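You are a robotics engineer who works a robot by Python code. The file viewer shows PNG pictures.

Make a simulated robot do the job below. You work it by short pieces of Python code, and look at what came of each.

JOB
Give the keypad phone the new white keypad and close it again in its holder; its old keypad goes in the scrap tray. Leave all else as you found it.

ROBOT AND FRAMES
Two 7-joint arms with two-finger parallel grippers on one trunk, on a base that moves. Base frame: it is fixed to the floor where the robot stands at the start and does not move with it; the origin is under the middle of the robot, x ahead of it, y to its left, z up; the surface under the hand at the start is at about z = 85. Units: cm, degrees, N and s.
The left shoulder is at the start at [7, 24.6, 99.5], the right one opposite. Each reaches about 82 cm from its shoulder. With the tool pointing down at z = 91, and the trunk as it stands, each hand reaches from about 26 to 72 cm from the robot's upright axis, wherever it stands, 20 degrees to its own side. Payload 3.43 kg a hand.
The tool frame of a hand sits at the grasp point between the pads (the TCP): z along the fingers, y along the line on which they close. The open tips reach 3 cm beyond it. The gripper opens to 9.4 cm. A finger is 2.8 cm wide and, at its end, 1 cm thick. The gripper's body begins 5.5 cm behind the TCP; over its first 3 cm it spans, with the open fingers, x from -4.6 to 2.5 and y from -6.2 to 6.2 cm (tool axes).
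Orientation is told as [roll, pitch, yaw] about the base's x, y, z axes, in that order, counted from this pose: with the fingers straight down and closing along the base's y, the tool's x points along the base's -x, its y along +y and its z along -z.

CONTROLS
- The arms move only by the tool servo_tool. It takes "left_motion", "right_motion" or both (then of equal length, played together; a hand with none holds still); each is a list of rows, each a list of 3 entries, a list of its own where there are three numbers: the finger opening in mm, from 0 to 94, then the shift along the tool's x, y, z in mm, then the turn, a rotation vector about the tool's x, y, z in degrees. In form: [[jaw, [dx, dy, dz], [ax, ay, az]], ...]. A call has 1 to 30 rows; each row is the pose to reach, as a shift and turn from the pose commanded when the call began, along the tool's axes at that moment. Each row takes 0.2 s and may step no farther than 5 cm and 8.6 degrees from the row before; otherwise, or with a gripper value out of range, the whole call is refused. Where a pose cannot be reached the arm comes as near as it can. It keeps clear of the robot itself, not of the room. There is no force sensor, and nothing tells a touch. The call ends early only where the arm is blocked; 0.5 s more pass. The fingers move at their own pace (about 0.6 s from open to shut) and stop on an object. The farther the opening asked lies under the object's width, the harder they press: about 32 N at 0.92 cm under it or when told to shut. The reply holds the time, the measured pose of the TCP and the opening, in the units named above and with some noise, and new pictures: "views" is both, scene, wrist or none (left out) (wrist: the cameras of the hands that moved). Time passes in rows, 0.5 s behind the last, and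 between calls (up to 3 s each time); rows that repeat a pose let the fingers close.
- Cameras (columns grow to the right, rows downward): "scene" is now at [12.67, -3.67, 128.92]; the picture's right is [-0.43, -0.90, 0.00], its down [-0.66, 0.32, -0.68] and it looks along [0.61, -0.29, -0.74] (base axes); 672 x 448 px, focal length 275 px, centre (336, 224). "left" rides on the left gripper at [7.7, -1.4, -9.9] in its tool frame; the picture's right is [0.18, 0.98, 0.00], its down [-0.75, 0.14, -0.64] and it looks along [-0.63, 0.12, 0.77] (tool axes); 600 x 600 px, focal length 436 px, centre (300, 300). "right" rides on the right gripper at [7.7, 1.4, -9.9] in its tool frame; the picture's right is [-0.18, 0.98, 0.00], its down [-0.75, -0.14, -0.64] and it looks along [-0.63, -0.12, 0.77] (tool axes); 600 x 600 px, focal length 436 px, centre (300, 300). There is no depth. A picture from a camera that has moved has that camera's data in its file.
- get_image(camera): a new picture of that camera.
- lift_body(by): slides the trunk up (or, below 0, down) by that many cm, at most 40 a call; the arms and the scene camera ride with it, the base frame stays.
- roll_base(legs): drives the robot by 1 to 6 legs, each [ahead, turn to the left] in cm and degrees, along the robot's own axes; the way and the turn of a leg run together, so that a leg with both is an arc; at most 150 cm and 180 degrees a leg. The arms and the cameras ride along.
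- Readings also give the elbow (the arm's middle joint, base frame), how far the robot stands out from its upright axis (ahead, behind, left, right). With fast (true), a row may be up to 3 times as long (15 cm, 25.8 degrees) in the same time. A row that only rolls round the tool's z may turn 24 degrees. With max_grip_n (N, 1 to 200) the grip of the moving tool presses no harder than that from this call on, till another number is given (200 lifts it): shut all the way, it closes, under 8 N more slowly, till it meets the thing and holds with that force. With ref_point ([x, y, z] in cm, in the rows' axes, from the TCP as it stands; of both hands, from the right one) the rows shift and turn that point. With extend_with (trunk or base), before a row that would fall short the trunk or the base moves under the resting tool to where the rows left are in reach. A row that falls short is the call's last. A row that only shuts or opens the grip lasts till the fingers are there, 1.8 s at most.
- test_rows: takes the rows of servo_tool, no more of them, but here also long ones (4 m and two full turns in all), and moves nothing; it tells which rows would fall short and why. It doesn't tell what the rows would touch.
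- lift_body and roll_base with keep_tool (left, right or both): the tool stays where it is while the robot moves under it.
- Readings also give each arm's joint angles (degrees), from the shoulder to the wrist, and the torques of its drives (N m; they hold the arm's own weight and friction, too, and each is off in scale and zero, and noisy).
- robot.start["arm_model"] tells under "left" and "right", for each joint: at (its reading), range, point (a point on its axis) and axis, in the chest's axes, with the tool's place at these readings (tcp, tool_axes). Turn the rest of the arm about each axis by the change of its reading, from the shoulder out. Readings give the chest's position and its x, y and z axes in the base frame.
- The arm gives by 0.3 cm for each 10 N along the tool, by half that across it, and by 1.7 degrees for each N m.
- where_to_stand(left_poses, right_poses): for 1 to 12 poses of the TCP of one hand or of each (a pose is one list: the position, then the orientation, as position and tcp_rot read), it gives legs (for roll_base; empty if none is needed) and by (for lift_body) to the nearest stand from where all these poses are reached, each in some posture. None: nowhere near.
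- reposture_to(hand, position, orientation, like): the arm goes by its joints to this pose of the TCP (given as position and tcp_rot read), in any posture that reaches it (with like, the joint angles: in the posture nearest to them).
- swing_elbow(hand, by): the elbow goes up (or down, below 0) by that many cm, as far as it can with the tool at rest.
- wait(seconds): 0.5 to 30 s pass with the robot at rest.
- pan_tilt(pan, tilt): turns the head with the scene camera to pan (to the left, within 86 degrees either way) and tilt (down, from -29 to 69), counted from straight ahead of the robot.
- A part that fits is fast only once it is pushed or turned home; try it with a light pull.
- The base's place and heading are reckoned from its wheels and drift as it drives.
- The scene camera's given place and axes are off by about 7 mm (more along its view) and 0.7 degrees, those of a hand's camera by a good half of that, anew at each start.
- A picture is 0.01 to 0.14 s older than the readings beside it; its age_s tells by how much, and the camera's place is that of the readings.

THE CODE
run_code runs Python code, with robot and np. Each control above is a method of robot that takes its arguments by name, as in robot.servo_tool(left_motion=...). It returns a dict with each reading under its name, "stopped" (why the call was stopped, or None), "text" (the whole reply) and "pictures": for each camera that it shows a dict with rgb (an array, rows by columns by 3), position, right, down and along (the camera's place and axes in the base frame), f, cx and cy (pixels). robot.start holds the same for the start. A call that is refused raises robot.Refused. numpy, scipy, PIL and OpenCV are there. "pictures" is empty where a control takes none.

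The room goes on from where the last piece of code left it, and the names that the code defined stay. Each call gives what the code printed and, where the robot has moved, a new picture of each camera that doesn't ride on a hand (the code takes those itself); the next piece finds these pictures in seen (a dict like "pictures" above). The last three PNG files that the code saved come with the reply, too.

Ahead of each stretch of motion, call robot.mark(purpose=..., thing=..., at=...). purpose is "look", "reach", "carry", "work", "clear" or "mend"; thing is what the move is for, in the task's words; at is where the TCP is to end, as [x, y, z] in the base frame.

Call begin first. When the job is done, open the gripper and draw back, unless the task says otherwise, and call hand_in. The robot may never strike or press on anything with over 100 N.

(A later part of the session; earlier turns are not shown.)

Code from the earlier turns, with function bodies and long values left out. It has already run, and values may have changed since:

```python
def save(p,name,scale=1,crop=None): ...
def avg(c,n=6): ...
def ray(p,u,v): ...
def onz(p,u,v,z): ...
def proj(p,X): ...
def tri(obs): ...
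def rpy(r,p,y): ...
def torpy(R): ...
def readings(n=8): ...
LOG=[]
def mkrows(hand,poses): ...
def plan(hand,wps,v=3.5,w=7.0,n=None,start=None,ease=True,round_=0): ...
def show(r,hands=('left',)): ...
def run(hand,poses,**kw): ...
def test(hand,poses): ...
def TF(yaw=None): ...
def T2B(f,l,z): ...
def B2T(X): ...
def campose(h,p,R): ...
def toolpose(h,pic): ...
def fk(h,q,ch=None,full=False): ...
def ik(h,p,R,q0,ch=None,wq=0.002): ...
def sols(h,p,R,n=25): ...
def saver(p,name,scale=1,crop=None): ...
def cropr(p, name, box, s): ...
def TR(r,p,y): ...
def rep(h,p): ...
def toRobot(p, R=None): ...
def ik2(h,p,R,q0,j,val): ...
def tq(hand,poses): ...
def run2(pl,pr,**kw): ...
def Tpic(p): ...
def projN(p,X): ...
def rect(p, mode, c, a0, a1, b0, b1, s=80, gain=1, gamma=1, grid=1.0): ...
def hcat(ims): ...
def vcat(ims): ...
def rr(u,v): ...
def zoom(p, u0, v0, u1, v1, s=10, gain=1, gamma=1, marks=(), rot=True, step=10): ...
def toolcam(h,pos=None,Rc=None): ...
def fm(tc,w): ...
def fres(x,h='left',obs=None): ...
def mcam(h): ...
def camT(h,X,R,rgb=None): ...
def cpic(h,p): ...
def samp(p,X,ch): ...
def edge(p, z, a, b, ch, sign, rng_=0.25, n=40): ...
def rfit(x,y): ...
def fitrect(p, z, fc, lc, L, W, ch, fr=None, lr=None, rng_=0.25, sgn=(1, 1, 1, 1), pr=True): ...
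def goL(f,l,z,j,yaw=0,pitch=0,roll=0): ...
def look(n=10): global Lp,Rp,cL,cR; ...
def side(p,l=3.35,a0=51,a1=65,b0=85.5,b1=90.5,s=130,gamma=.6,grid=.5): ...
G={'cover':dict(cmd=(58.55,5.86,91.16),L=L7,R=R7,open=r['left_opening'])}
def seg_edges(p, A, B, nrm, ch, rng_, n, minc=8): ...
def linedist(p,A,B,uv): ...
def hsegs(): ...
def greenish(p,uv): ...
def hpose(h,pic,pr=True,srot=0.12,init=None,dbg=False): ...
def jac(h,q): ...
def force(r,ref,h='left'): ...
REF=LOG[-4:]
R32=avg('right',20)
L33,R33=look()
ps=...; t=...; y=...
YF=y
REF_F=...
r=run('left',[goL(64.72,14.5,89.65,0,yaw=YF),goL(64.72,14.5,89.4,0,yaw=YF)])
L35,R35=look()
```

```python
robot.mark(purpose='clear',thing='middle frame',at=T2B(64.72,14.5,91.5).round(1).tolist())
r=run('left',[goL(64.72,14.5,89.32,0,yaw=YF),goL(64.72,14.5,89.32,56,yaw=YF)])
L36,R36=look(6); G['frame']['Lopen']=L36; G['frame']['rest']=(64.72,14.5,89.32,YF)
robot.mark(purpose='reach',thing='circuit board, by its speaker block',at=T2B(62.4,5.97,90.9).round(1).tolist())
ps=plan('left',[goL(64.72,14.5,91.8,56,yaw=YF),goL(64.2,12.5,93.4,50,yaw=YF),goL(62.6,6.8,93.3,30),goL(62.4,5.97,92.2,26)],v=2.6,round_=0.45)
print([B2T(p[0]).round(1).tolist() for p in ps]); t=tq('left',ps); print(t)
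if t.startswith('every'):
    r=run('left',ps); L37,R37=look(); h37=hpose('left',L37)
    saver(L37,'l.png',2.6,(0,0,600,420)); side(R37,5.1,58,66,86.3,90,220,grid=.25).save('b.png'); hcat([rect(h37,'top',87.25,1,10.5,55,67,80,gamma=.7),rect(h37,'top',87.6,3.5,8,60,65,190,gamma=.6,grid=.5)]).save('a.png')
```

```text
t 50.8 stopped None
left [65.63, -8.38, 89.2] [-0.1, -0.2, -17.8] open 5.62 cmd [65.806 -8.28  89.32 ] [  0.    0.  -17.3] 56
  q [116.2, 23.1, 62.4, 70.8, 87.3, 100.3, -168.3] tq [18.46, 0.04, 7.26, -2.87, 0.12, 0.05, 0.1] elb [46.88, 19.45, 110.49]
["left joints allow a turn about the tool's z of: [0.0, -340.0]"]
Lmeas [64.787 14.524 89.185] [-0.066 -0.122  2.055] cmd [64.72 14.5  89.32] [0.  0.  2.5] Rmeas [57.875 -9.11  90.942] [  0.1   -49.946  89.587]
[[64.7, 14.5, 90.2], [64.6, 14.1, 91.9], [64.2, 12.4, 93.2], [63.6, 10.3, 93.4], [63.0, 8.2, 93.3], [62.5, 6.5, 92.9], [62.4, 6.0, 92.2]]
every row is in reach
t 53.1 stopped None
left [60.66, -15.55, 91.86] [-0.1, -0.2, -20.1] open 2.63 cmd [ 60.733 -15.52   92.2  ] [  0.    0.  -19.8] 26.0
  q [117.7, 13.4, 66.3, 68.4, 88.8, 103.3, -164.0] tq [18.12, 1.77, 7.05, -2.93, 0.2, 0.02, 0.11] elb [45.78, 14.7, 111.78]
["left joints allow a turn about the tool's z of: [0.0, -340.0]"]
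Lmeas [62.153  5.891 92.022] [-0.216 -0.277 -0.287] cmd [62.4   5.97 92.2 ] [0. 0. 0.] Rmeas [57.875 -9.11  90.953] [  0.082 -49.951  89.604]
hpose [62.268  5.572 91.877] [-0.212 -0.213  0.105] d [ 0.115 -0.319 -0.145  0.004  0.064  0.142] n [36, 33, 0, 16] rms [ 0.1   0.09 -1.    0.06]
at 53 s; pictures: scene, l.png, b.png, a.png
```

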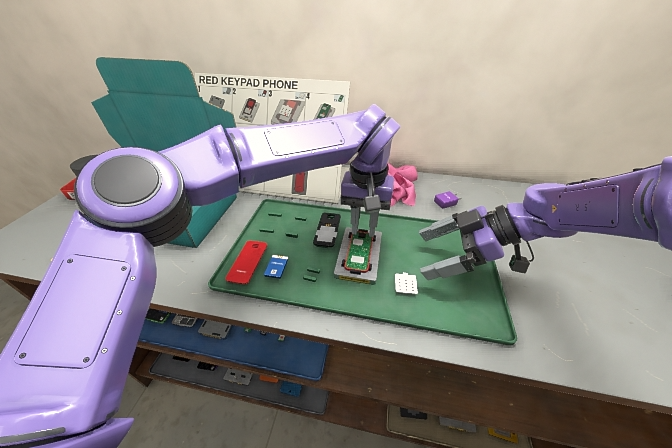

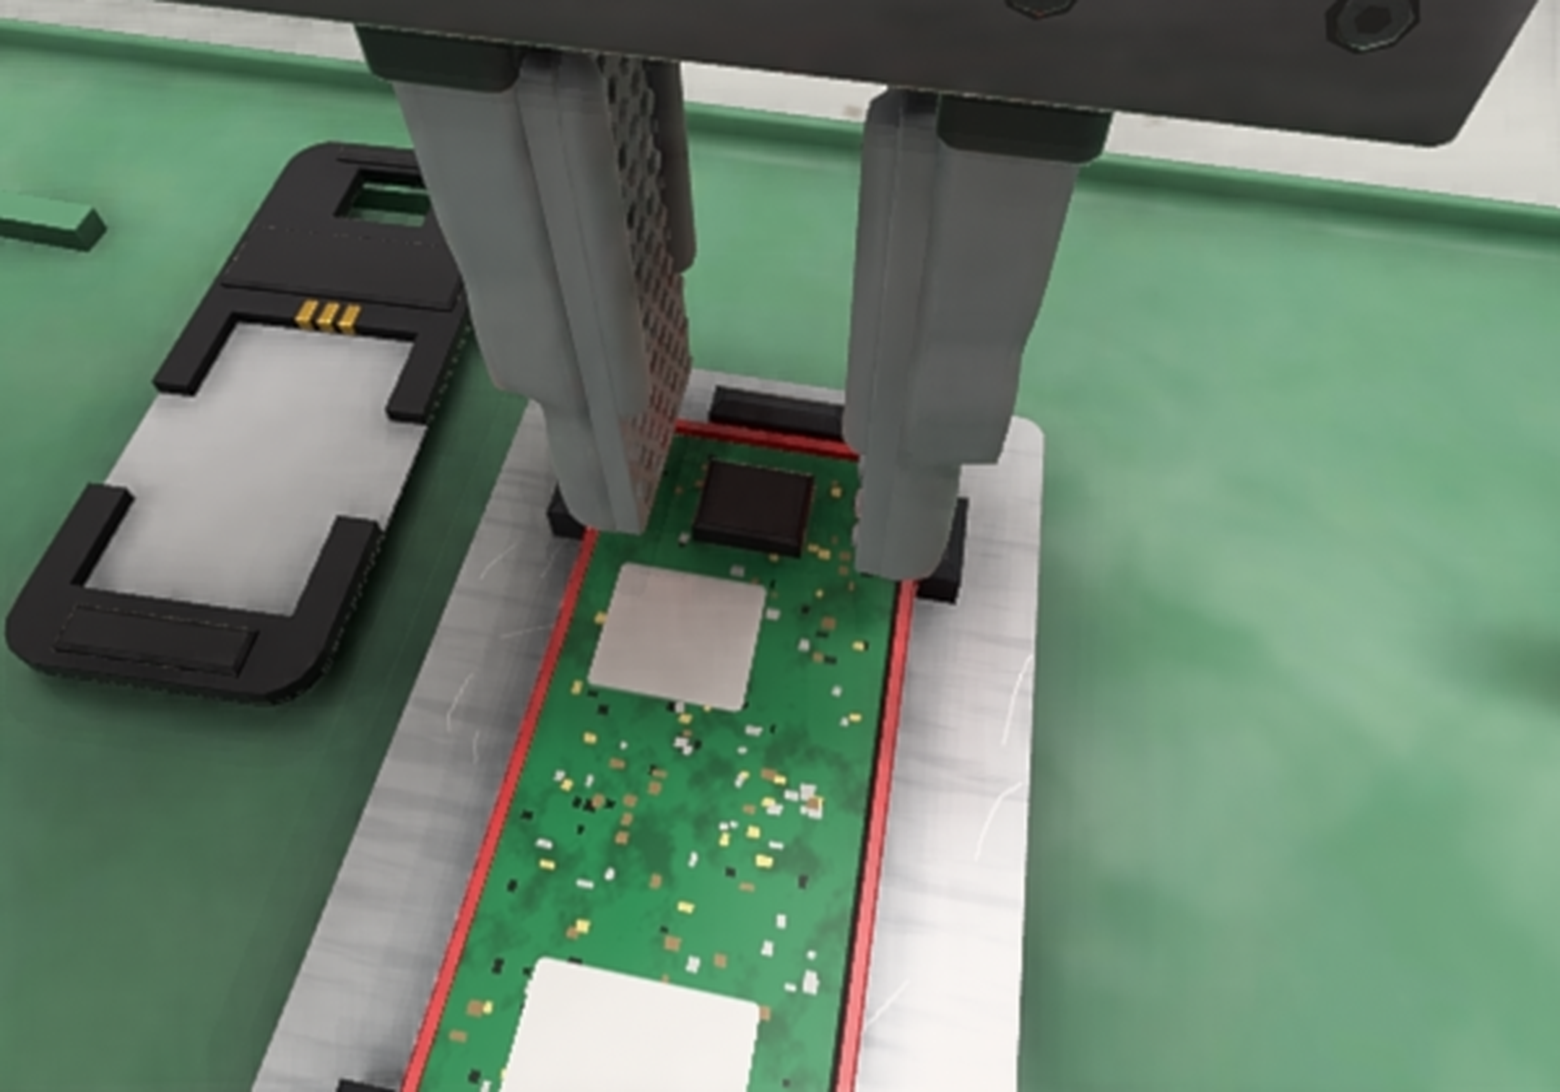

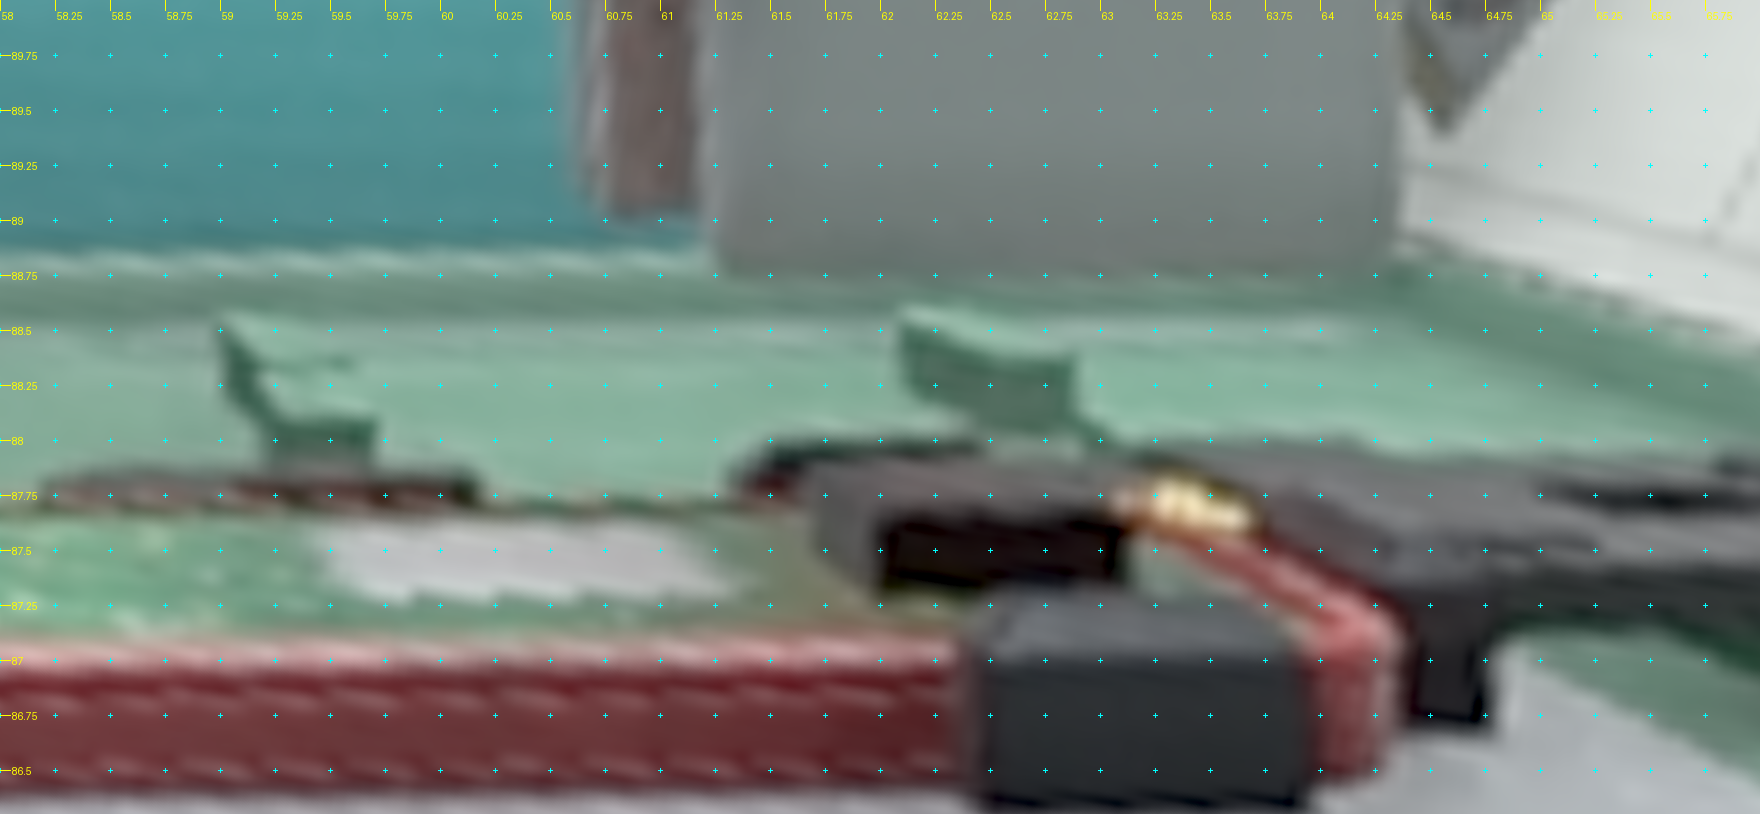

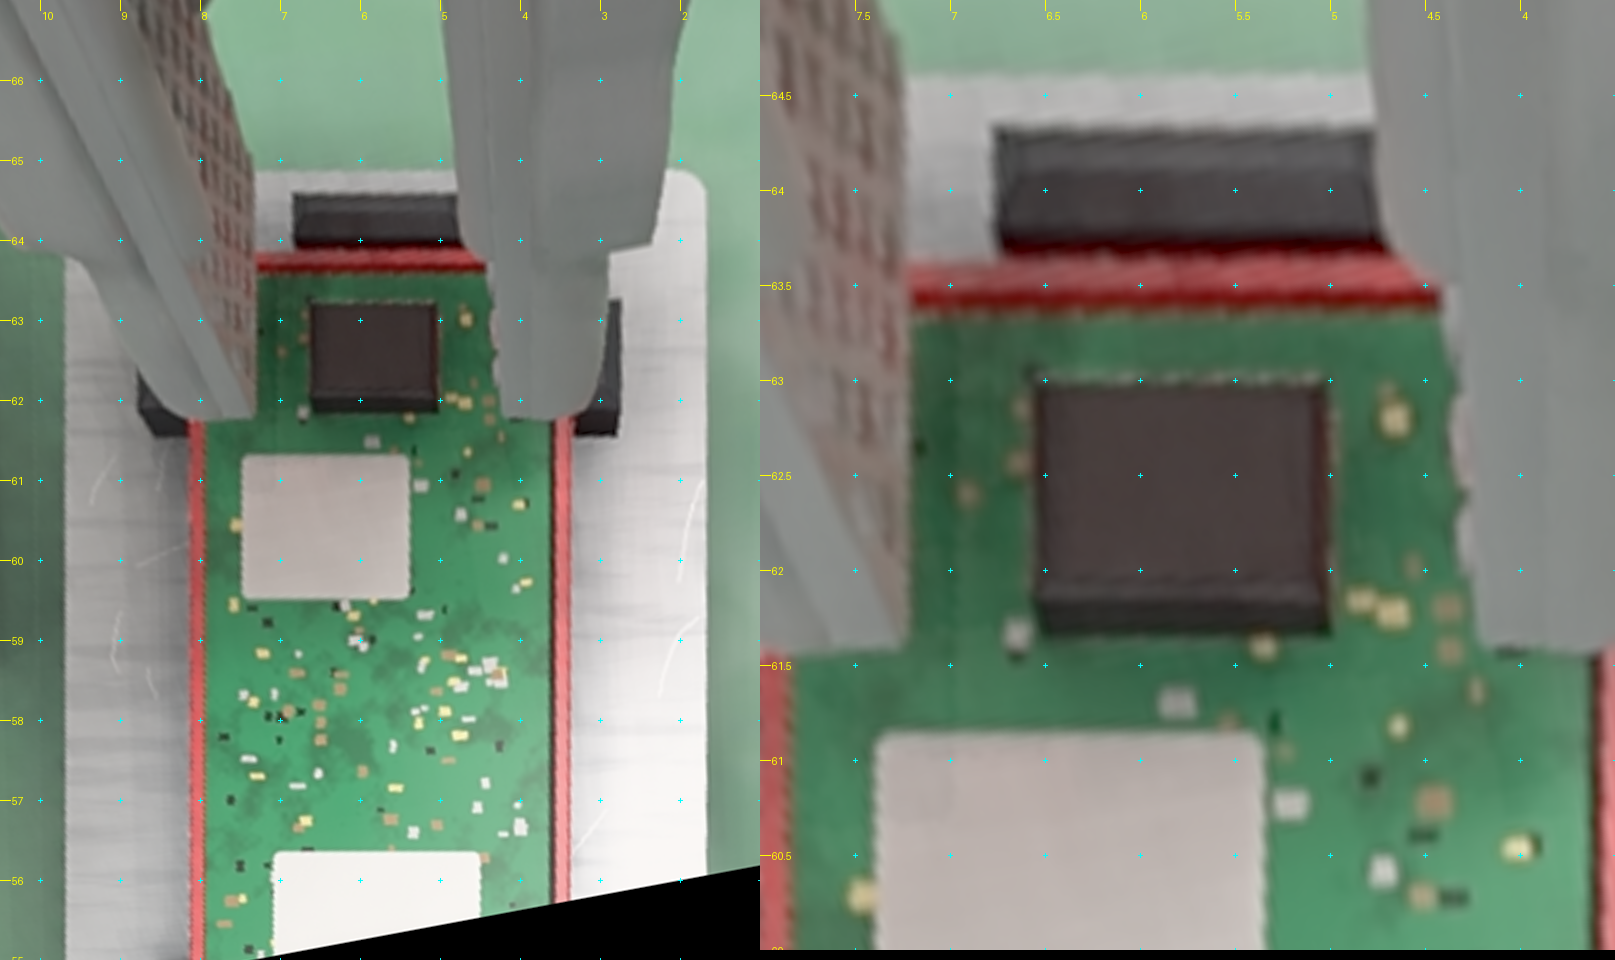

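```python
r=run('left',[goL(62.42,6.12,91.6,23,yaw=-.1),goL(62.42,6.15,91.1,23,yaw=-.1),goL(62.42,6.15,90.9,23,yaw=-.1)])
L38,R38=look(); h38=hpose('left',L38)
saver(L38,'l.png',2.0,(0,0,600,420)); side(R38,5.1,58,66,86.3,90,220,grid=.25).save('b.png')
```

```text
t 54.1 stopped None
left [60.64, -15.43, 90.7] [-0.1, -0.2, -20.1] open 2.32 cmd [ 60.813 -15.358  90.9  ] [  0.    0.  -19.9] 23
  q [116.7, 14.2, 66.2, 69.7, 88.5, 101.7, -162.8] tq [17.99, 1.97, 6.93, -2.72, 0.12, 0.03, 0.13] elb [46.28, 14.98, 111.55]
["left joints allow a turn about the tool's z of: [0.0, -330.0]"]
Lmeas [62.413  6.15  90.765] [-0.202 -0.149 -0.235] cmd [62.42  6.15 90.9 ] [ 0.   0.  -0.1] Rmeas [57.875 -9.11  90.953] [  0.082 -49.95   89.6  ]
hpose [62.237  5.784 90.652] [-0.155 -0.1    0.136] d [-0.176 -0.367 -0.113  0.048  0.048  0.122] n [33, 33, 0, 17] rms [ 0.09  0.09 -1.    0.12]
at 54 s; pictures: scene, l.png, b.png
```

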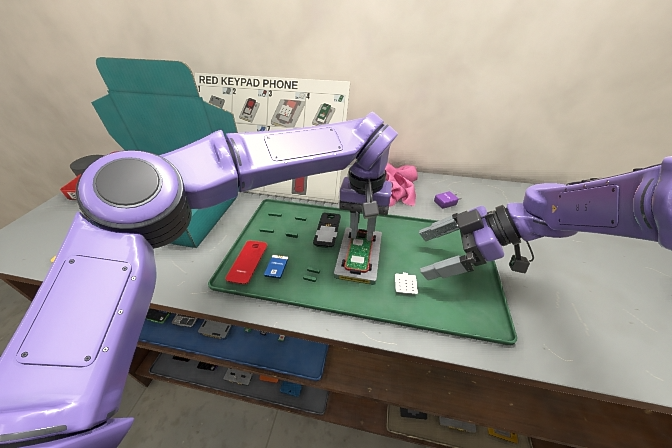

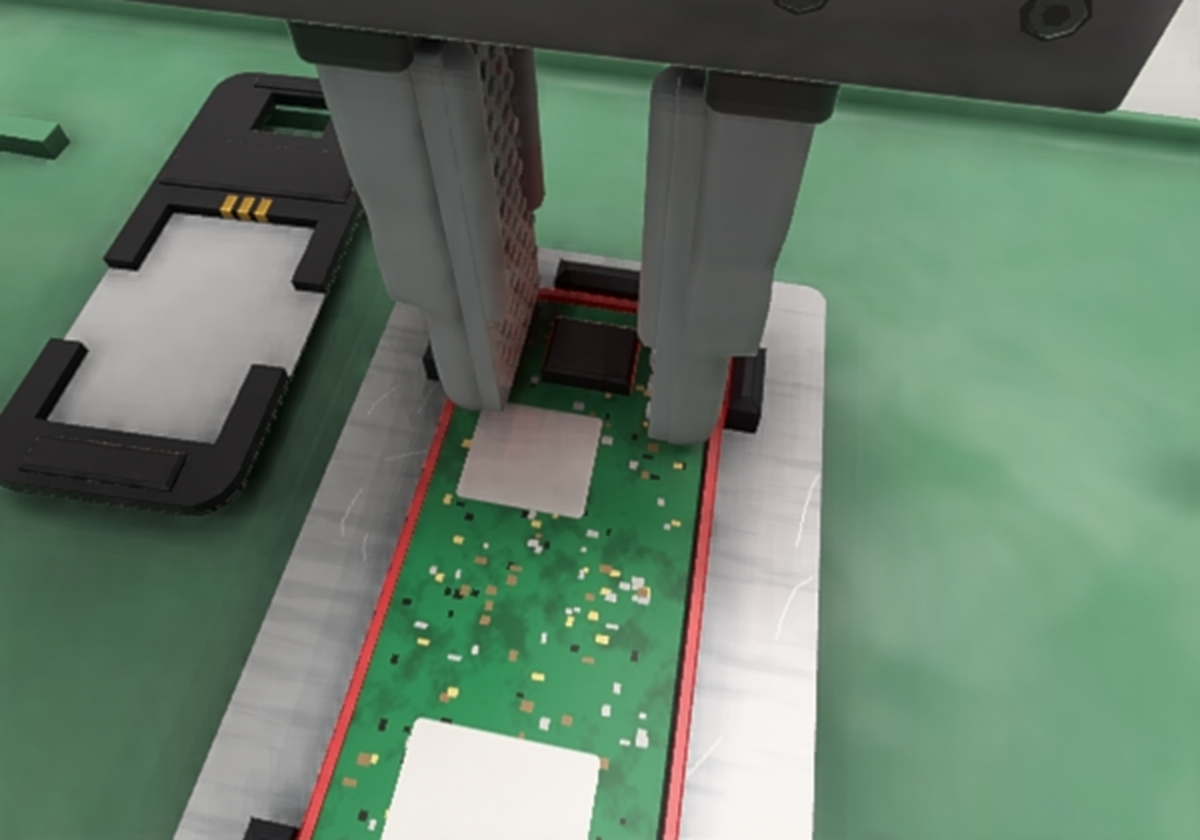

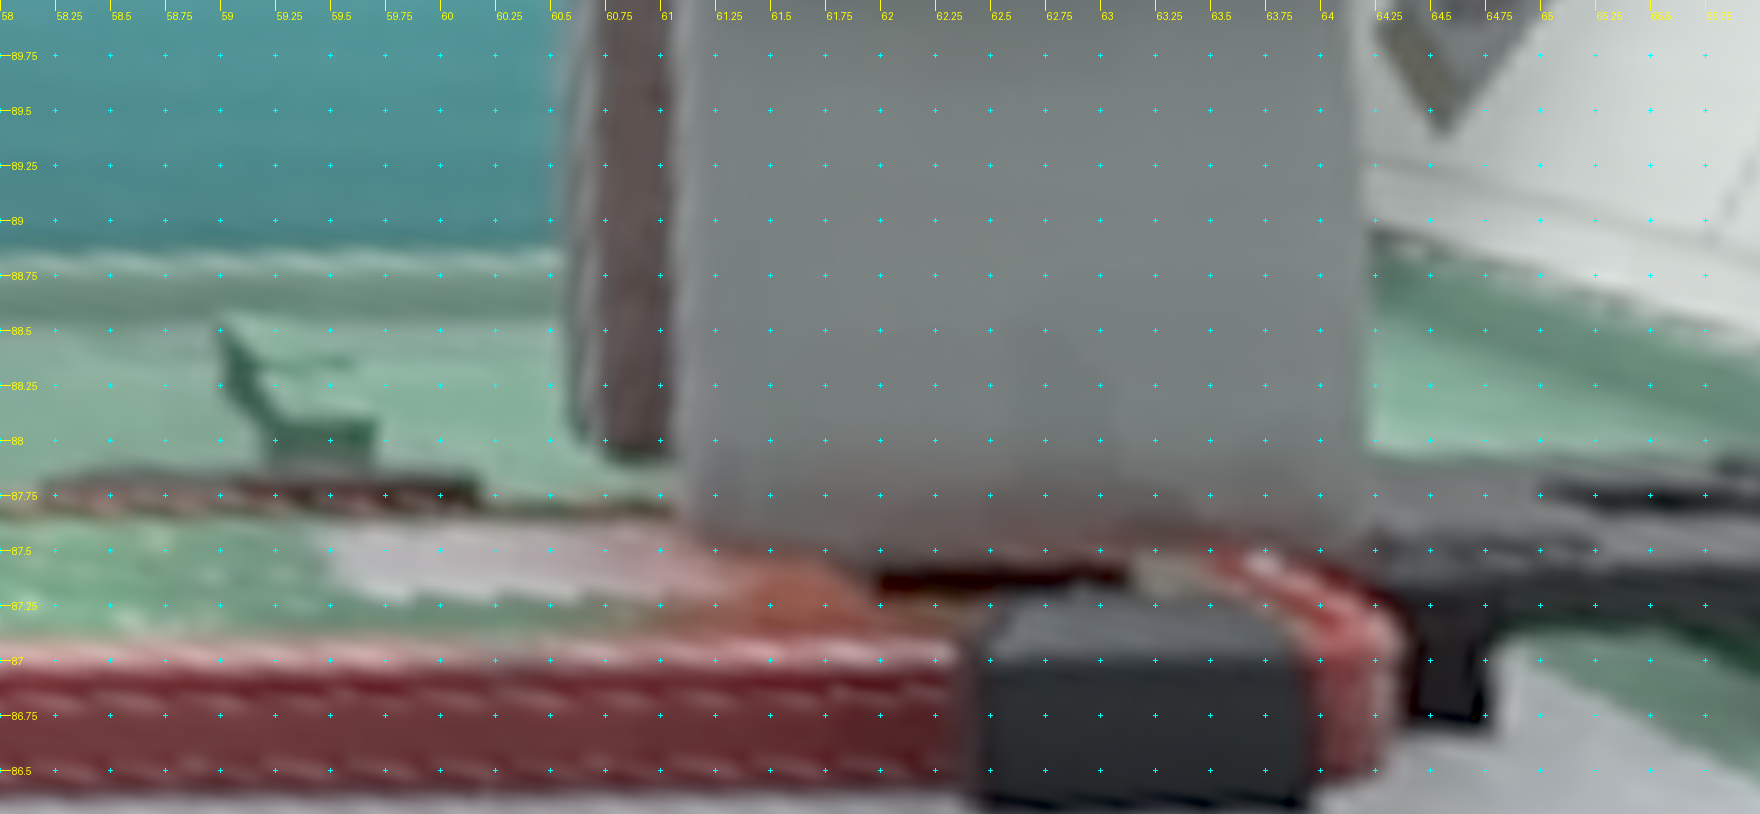

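```python
r=run('left',[goL(62.42,6.15,90.7,23,yaw=-.15),goL(62.42,6.15,90.7,23,yaw=-.15),goL(62.42,6.15,90.7,0,yaw=-.15)],max_grip_n=18)
L39,R39=look(); h39=hpose('left',L39); G['board']=dict(cmd=(62.42,6.15,90.7,-.15),L=L39,R=R39,open=r['left_opening'])
saver(L39,'l.png',2.0,(0,0,600,420)); side(R39,5.1,58,66,86.3,90,220,grid=.25).save('b.png')
```

```text
t 55.6 stopped None
left [60.58, -15.52, 90.51] [-0.1, -0.2, -20.1] open 1.51 cmd [ 60.813 -15.358  90.7  ] [  0.     0.   -19.95] 0
  q [116.4, 14.2, 66.1, 69.7, 88.4, 101.5, -162.7] tq [18.99, 0.97, 7.02, -3.38, 0.17, 0.2, 0.04] elb [46.01, 14.73, 111.46]
["left joints allow a turn about the tool's z of: [0.0, -330.0]"]
Lmeas [62.356  5.995 90.586] [-0.301 -0.166 -0.31 ] cmd [62.42  6.15 90.7 ] [ 0.    0.   -0.15] Rmeas [57.875 -9.11  90.942] [  0.091 -49.947  89.595]
hpose [62.288  5.801 90.431] [-0.219 -0.075  0.128] d [-0.067 -0.194 -0.155  0.082  0.091  0.188] n [37, 33, 0, 14] rms [ 0.17  0.11 -1.    0.18]
at 56 s; pictures: scene, l.png, b.png
```

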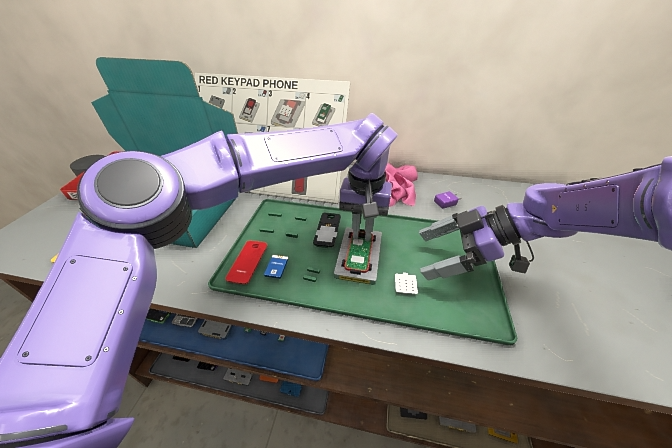

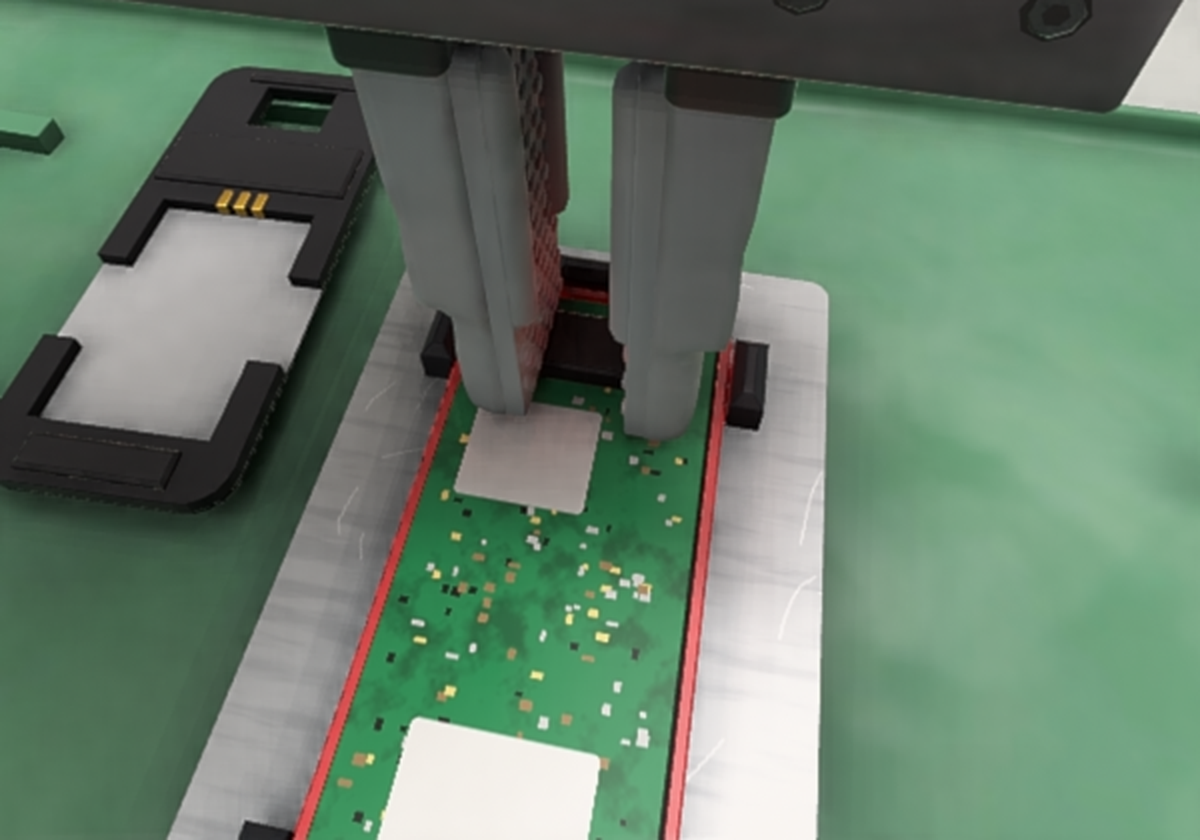

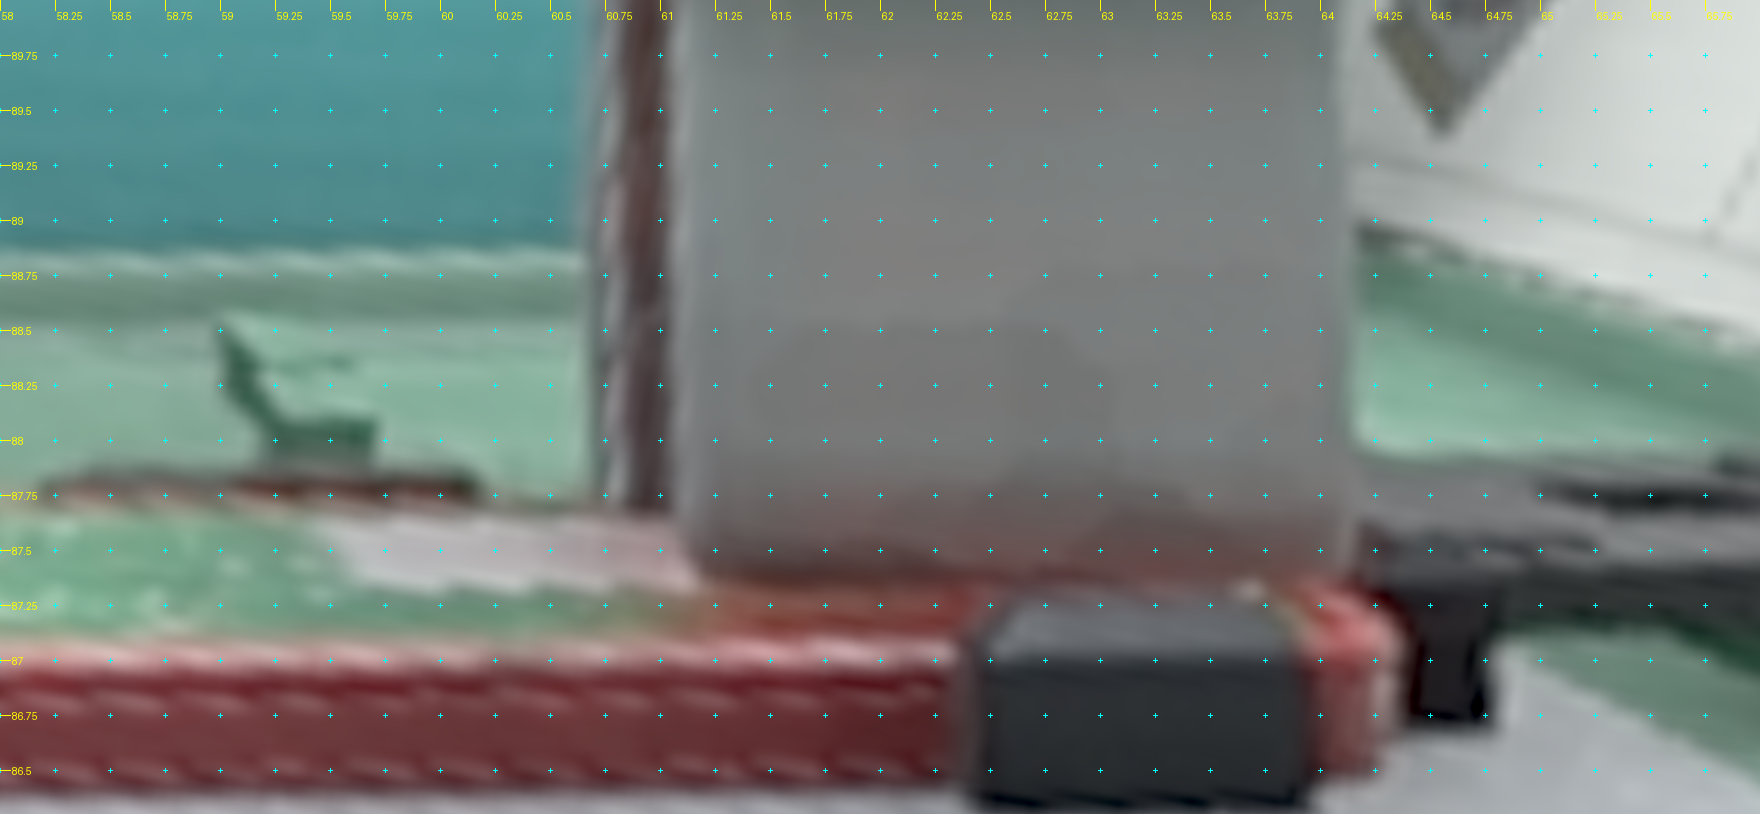

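```python
robot.mark(purpose='work',thing='circuit board, lifted out of the front shell',at=T2B(62.42,6.13,92.2).round(1).tolist())
r=run('left',[goL(62.43,6.13,90.7+d,0,yaw=-.15) for d in (0.15,0.35,0.6,0.95,1.3,1.5)])
L40,R40=look(); h40=hpose('left',L40)
saver(L40,'l.png',2.0,(0,0,600,420)); side(R40,3.7).save('b.png')
```

```text
t 57.1 stopped None
left [60.57, -15.34, 91.8] [-0.1, -0.2, -20.1] open 1.51 cmd [ 60.816 -15.38   92.2  ] [  0.     0.   -19.95] 0
  q [117.6, 13.7, 66.3, 68.8, 88.7, 103.1, -163.9] tq [18.92, 1.05, 7.05, -3.42, 0.2, 0.2, 0.04] elb [45.88, 14.76, 111.78]
["left joints allow a turn about the tool's z of: [0.0, -340.0]"]
Lmeas [62.233  5.969 91.916] [-0.174 -0.083 -0.296] cmd [62.43  6.13 92.2 ] [ 0.    0.   -0.15] Rmeas [57.875 -9.11  90.952] [  0.091 -49.947  89.595]
hpose [62.223  5.698 91.738] [-0.156 -0.081  0.129] d [-0.01  -0.271 -0.178  0.019  0.003  0.176] n [37, 33, 0, 14] rms [ 0.08  0.08 -1.    0.16]
at 57 s; pictures: scene, l.png, b.png
```

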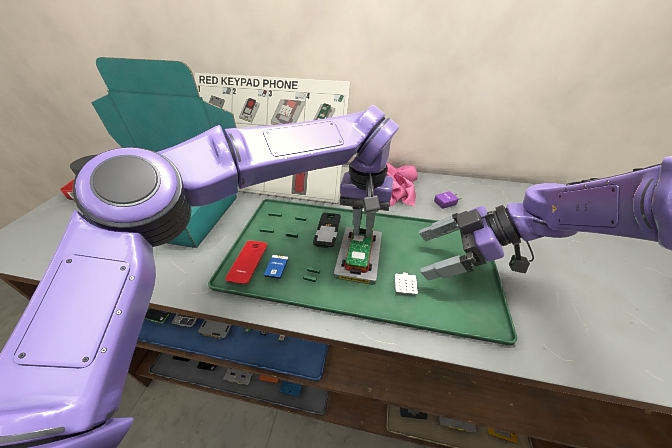

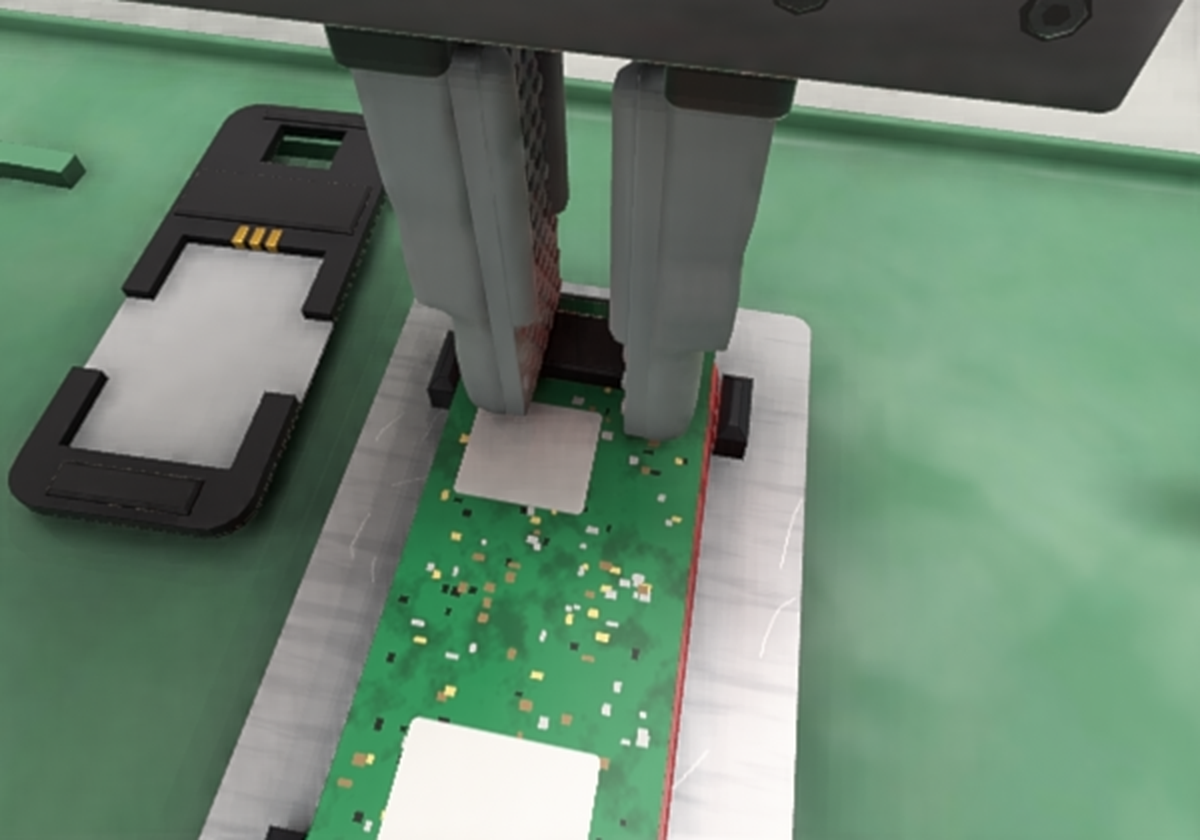

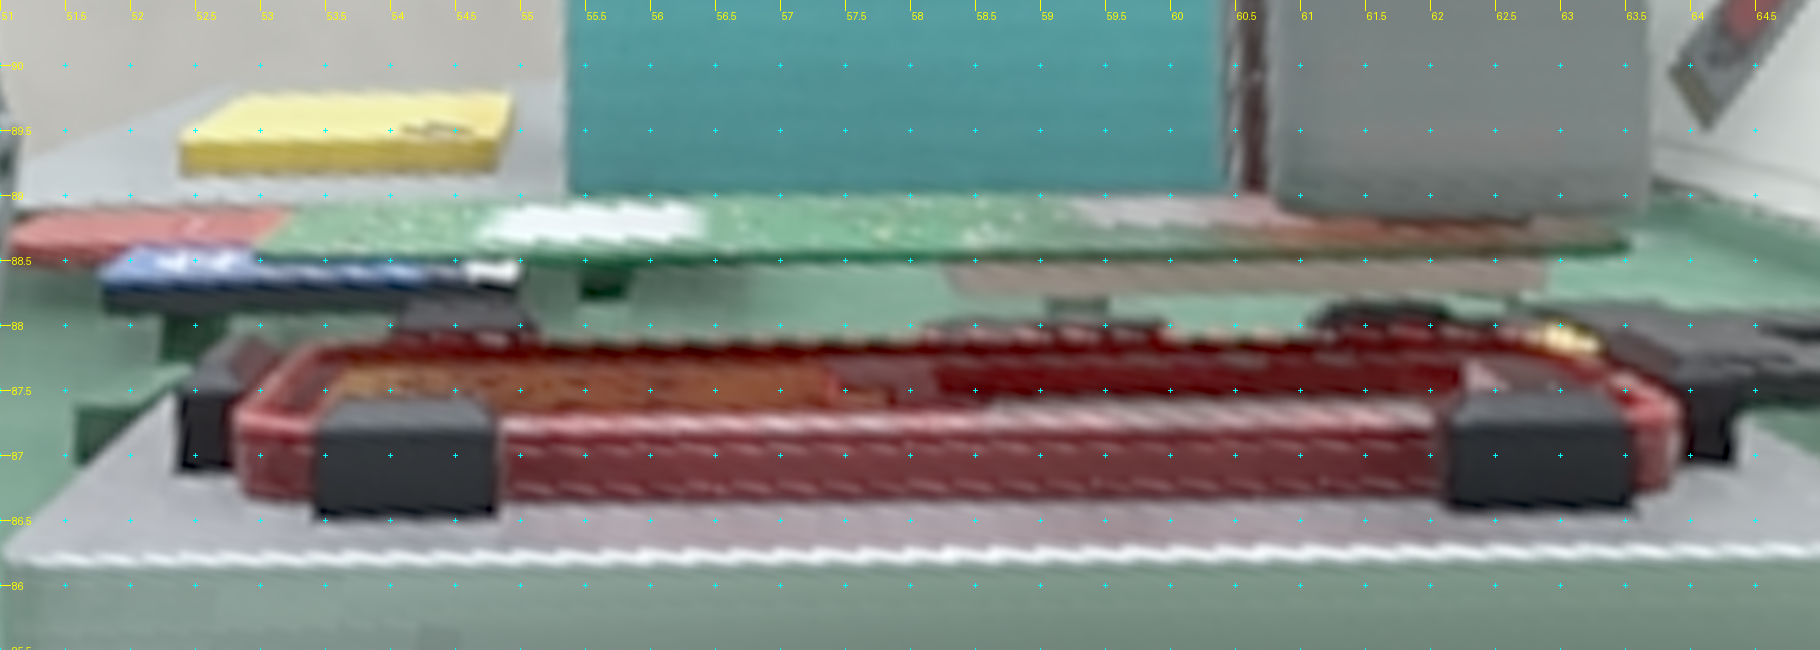

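```python
def boardpose(y,z,c=(64.5,22.12)):
    a=np.radians(y); return goL(c[0]+4.0*np.cos(a),c[1]+4.0*np.sin(a),z,0,yaw=y)
for y in (4,7,10,13,16,20):
    ps=plan('left',[goL(62.8,7.3,93.2,0,yaw=1),boardpose(y,92.8,(64.2,20.5)),boardpose(y,90.3)],v=2.8,round_=0.5)
    t=tq('left',ps+[boardpose(y,89.4)]); print(y,len(ps),t)
X=toRobot(*boardpose(13,89.5)[:2]); print(ik('left',*X,np.array(LOG[-1]['left_joint angles'])))
```

```text
4 9 left hand would fall short: row 5, 6, 7, 8, 9, 10 (row 5: joint 7 at its end (1 is at the shoulder); short by 1.8 cm and 0.0 degrees; another posture of the arm reaches the last pose; with extend_with the robot looks for
7 9 left hand would fall short: row 6, 7, 8, 9, 10 (row 6: joint 7 at its end (1 is at the shoulder); short by 1.7 cm and 1.0 degrees; another posture of the arm reaches the last pose; with extend_with the robot looks for a 
10 9 left hand would fall short: row 7, 8, 9, 10 (row 7: joint 7 at its end (1 is at the shoulder); short by 2.5 cm and 1.0 degrees; another posture of the arm reaches the last pose; with extend_with the robot looks for a pla
13 9 left hand would fall short: row 8, 9 (row 8: joint 7 at its end (1 is at the shoulder); short by 0.7 cm and 0.0 degrees; another posture of the arm reaches the last pose; with extend_with the robot looks for a place from
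16 9 every row is in reach
20 9 every row is in reach
(array([ 116.827,   26.008,   55.819,   61.336,   89.914,  100.862,
       -171.   ]), np.float64(0.20606099628985322))
at 57 s; pictures: scene
```

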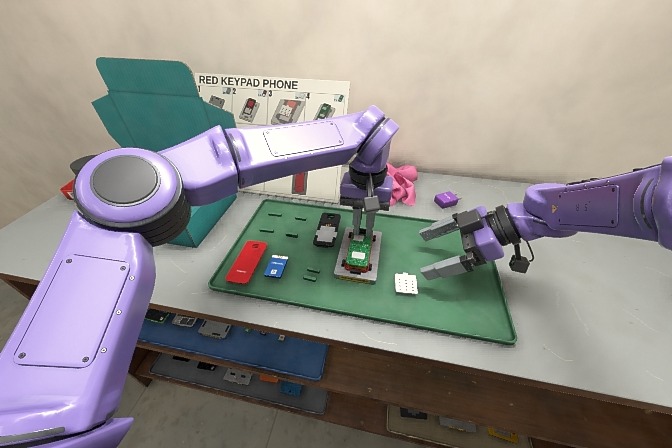

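```python
YB=17; CB=(64.55,22.2)
robot.mark(purpose='carry',thing='circuit board to its rest on the mat',at=boardpose(YB,89.6,CB)[0].round(1).tolist())
ps=plan('left',[goL(62.8,7.3,93.2,0,yaw=1),boardpose(YB,92.8,(64.2,20.5)),boardpose(YB,90.3,CB)],v=2.8,round_=0.5)
t=tq('left',ps+[boardpose(YB,89.4,CB)]); print(t)
if t.startswith('every'):
    r=run('left',ps); REF_D=[r]; L41,R41=look(); S41=avg('scene')
    saver(L41,'l.png',2.0,(0,0,600,420)); vcat([side(R41,21,57,73,84.5,89,110),side(R40,21,57,73,84.5,89,110)]).save('b.png'); save(S41,'s.png',8,(220,170,400,300))
```

```text
every row is in reach
t 59.5 stopped None
left [72.05, -1.08, 89.99] [-0.2, -0.1, -3.2] open 1.51 cmd [72.249 -1.173 90.3  ] [ 0.   0.  -2.8] 0.0
  q [115.6, 27.1, 58.9, 60.6, 86.4, 103.8, -169.3] tq [19.04, -1.44, 6.36, -3.18, 0.17, 0.05, 0.03] elb [47.11, 21.61, 109.89]
["left joints allow a turn about the tool's z of: [0.0, -340.0]"]
Lmeas [68.114 23.44  89.959] [-0.175 -0.02  16.629] cmd [68.375 23.369 90.3  ] [ 0.  0. 17.] Rmeas [57.865 -9.113 90.952] [  0.077 -49.944  89.606]
at 59 s; pictures: scene, l.png, b.png, s.png
```

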